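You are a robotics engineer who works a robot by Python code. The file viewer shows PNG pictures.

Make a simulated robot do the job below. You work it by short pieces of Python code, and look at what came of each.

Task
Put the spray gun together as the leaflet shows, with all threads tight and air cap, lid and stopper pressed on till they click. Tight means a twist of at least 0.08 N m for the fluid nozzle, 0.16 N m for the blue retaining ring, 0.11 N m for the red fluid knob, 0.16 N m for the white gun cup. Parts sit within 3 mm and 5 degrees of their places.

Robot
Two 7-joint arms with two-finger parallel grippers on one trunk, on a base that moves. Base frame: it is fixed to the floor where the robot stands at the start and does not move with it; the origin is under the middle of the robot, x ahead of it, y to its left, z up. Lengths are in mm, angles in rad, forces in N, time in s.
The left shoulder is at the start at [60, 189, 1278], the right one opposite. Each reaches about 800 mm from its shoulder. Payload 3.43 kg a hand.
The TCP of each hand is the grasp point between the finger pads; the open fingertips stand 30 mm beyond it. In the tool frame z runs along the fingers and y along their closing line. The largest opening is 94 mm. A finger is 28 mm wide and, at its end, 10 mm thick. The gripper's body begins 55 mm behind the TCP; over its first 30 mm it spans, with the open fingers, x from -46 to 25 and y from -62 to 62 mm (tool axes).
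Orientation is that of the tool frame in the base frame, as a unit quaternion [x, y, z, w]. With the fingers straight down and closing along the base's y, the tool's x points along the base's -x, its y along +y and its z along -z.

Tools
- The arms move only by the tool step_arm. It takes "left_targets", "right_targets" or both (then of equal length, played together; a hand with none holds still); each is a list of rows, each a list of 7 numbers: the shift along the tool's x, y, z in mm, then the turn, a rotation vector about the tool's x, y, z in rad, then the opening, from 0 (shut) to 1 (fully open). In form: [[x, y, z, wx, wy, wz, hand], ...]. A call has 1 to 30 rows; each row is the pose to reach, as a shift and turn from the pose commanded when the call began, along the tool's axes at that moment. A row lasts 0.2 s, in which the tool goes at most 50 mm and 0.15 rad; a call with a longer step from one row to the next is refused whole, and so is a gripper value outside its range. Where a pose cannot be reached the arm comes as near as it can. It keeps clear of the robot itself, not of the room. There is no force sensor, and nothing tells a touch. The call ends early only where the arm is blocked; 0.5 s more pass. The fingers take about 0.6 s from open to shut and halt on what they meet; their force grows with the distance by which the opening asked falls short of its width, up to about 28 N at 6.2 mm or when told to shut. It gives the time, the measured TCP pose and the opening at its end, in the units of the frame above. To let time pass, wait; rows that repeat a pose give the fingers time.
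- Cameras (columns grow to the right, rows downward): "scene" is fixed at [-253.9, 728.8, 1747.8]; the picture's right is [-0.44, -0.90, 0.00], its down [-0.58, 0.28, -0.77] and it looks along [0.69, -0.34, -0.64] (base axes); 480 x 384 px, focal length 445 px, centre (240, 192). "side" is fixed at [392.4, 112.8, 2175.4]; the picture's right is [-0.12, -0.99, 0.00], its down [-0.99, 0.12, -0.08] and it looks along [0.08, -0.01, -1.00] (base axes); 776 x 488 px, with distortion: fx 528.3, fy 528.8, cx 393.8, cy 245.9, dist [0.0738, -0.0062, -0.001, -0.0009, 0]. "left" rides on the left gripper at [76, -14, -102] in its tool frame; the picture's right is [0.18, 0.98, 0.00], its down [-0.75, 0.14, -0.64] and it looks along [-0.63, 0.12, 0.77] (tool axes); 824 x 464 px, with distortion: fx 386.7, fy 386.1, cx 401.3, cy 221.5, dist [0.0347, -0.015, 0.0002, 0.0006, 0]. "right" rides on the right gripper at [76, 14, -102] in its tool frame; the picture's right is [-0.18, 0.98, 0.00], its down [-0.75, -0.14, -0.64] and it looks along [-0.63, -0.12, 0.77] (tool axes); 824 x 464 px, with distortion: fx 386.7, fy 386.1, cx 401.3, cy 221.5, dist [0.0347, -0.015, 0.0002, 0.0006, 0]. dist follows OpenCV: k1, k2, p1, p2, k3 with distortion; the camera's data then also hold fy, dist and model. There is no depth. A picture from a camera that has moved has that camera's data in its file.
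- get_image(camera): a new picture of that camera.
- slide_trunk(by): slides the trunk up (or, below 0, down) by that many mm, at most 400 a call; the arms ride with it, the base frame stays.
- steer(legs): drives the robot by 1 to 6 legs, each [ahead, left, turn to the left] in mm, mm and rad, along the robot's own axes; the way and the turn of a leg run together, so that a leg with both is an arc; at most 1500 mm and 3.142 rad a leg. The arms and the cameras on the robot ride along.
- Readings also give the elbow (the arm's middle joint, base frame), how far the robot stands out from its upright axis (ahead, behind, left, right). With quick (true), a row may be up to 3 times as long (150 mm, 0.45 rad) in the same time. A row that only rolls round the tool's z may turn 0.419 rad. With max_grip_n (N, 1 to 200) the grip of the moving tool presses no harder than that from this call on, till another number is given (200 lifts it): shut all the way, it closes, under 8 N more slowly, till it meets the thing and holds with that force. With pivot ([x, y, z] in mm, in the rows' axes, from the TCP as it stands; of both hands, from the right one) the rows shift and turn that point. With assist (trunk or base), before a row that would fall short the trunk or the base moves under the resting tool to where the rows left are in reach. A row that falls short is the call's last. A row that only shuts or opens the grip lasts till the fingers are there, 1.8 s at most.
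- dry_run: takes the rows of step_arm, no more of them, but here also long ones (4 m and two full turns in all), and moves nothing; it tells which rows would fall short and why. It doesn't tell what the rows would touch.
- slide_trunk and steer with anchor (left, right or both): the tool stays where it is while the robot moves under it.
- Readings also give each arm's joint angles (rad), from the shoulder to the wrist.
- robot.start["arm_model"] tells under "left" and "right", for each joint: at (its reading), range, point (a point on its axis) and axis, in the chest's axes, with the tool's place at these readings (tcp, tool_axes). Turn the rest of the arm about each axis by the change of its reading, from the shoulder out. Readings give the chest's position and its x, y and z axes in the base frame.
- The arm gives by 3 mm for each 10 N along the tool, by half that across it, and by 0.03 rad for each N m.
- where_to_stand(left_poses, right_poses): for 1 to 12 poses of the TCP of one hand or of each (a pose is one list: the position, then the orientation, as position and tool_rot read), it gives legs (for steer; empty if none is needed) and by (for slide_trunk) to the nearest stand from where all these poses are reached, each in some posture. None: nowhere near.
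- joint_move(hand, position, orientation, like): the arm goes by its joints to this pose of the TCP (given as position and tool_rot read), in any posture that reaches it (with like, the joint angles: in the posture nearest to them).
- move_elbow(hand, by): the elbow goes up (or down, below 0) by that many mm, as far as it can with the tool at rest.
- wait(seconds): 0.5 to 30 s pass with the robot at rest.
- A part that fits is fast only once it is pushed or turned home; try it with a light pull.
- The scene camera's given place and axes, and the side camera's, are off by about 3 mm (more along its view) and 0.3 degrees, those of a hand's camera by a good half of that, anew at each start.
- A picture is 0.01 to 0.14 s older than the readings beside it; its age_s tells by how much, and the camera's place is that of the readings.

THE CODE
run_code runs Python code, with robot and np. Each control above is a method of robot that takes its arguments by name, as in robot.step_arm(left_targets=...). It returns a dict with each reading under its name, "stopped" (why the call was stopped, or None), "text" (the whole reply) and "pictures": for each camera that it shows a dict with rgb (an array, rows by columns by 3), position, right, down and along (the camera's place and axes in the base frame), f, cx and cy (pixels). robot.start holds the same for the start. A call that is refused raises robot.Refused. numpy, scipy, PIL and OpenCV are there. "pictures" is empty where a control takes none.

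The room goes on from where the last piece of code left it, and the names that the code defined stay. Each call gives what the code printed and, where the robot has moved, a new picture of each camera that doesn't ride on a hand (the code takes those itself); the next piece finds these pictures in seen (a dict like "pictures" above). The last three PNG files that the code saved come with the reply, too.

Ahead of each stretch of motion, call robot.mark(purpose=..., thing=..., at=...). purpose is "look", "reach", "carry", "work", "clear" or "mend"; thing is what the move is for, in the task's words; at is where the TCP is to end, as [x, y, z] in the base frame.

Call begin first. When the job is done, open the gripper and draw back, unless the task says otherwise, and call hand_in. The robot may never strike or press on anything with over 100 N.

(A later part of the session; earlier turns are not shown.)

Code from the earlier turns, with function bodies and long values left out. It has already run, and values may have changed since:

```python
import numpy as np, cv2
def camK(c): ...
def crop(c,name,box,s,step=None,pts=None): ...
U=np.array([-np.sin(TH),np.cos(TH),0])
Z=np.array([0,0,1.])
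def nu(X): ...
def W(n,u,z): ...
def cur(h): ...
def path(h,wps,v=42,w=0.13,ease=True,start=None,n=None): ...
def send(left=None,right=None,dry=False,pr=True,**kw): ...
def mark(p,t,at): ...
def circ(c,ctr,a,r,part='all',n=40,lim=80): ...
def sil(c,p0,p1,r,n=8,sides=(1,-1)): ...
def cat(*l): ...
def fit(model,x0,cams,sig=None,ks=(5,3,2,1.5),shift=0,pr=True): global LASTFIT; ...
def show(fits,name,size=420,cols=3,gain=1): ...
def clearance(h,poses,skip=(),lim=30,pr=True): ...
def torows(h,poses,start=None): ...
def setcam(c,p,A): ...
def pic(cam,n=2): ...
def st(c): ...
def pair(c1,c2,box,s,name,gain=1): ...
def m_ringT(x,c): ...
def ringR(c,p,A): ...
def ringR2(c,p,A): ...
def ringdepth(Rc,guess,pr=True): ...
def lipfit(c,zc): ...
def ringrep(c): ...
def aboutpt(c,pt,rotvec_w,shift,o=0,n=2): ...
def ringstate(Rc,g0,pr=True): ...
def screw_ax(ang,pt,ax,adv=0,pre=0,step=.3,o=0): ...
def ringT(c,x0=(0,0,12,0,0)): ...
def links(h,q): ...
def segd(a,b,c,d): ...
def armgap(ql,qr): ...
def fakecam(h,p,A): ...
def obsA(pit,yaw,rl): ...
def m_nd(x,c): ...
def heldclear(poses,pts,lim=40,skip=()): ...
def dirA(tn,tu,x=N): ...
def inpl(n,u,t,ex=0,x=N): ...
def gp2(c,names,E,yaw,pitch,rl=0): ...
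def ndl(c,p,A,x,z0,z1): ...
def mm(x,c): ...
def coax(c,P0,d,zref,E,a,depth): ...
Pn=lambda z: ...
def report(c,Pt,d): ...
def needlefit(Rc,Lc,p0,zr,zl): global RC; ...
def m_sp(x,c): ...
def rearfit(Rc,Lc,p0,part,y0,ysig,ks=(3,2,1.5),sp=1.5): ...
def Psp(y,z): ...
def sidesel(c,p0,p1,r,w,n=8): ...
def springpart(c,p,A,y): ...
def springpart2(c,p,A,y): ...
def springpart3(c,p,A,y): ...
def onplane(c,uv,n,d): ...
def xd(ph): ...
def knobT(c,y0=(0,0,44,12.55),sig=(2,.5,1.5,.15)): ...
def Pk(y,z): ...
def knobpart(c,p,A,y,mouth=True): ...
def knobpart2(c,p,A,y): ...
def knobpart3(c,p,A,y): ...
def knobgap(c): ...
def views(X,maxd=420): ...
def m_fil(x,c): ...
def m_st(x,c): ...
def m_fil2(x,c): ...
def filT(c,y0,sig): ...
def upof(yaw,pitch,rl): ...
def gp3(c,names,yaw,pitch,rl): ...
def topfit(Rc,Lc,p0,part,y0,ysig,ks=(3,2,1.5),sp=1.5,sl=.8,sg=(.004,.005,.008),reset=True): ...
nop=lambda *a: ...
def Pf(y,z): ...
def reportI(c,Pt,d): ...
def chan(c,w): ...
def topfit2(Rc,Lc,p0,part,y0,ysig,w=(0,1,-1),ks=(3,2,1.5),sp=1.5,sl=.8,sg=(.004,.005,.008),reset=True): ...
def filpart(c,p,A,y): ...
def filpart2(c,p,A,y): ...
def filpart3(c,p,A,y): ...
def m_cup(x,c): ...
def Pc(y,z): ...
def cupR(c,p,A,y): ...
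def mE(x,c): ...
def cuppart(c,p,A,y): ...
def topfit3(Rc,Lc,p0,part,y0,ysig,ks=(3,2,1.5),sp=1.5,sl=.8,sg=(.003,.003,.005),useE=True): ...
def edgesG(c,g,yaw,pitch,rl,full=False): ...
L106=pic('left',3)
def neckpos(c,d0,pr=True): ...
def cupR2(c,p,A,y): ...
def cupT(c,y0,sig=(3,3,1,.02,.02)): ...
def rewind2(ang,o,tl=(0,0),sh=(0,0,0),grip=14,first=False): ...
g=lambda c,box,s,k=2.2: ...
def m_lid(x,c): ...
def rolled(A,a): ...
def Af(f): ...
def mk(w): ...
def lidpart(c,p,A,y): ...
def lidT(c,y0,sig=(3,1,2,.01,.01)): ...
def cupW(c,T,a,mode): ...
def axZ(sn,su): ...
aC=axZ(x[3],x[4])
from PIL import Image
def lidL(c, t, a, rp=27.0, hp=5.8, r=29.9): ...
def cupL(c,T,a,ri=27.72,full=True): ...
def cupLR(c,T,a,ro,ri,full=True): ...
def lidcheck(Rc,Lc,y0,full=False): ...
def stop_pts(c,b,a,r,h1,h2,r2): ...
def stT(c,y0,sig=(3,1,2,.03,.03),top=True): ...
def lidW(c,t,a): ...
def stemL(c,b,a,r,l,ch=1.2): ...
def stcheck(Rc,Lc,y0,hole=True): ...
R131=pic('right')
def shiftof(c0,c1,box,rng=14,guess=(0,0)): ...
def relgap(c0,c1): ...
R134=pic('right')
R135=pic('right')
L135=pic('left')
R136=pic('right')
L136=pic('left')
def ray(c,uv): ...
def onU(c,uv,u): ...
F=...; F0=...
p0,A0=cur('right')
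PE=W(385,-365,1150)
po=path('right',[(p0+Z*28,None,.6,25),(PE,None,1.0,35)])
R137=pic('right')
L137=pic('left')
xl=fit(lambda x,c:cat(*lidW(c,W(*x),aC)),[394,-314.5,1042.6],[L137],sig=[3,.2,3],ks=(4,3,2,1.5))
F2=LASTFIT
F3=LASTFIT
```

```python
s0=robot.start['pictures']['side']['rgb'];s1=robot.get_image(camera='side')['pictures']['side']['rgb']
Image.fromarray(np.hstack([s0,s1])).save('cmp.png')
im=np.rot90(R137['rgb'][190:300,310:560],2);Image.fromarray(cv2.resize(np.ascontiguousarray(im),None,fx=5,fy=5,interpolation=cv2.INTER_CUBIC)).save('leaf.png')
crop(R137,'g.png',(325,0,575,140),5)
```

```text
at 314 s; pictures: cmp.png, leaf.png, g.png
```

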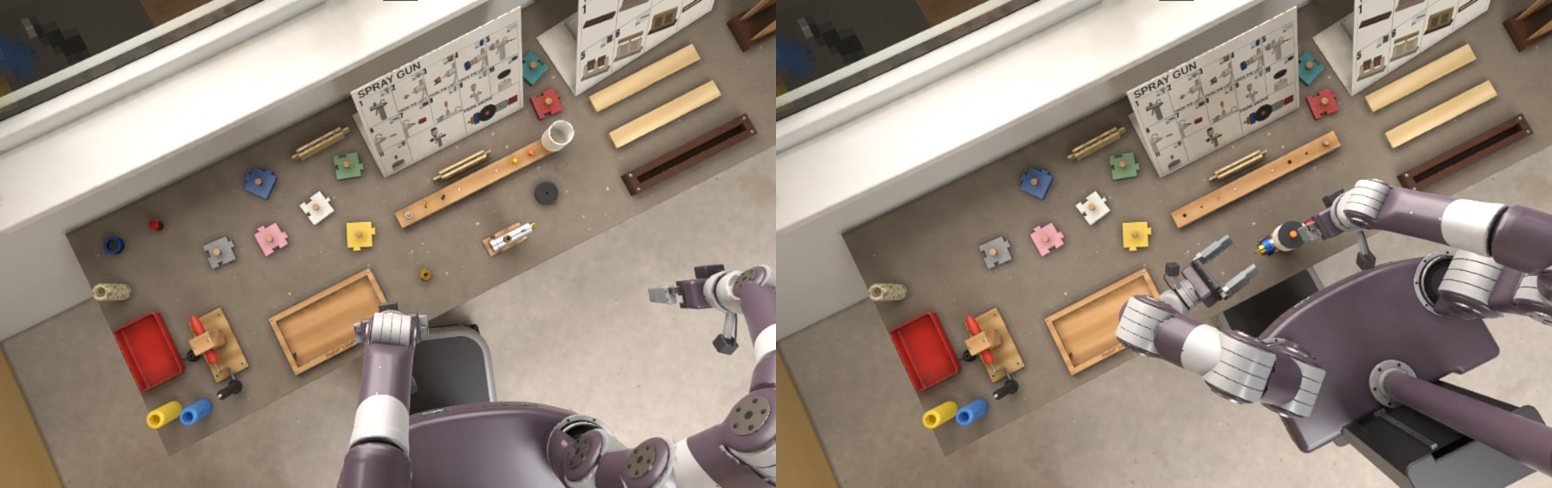

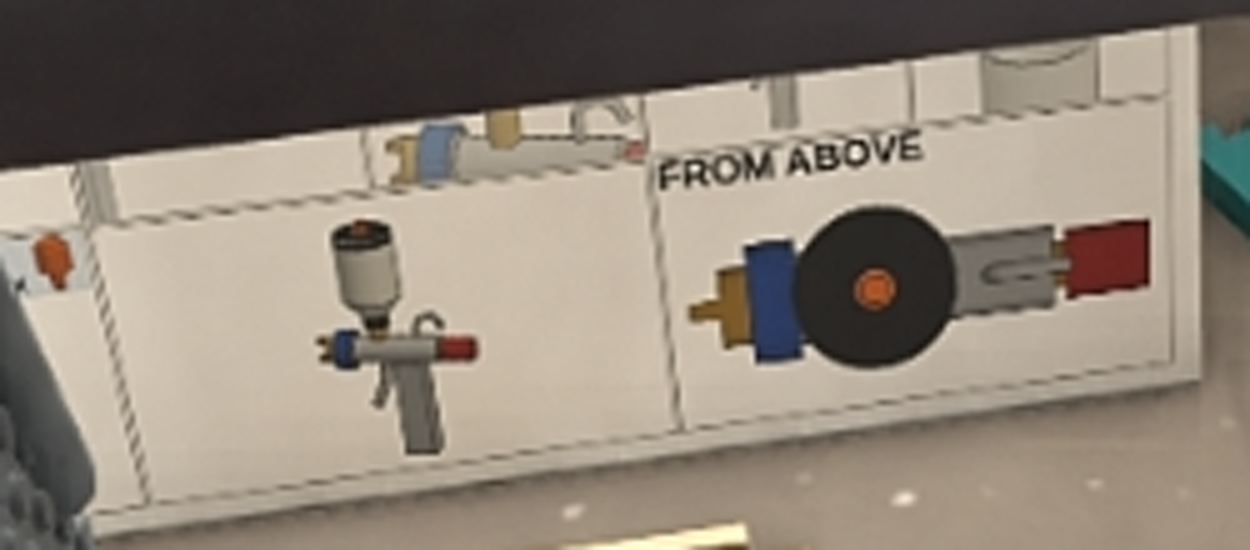

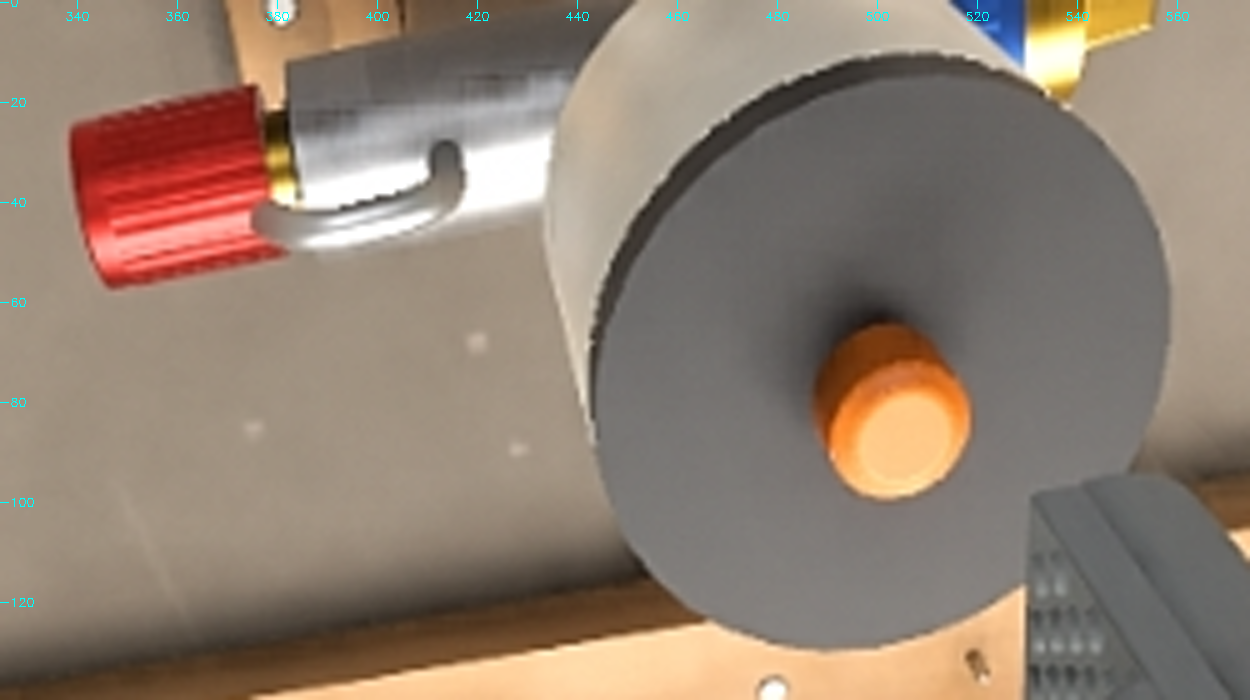

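Request:
hand_in()

```text
Handed in.
```

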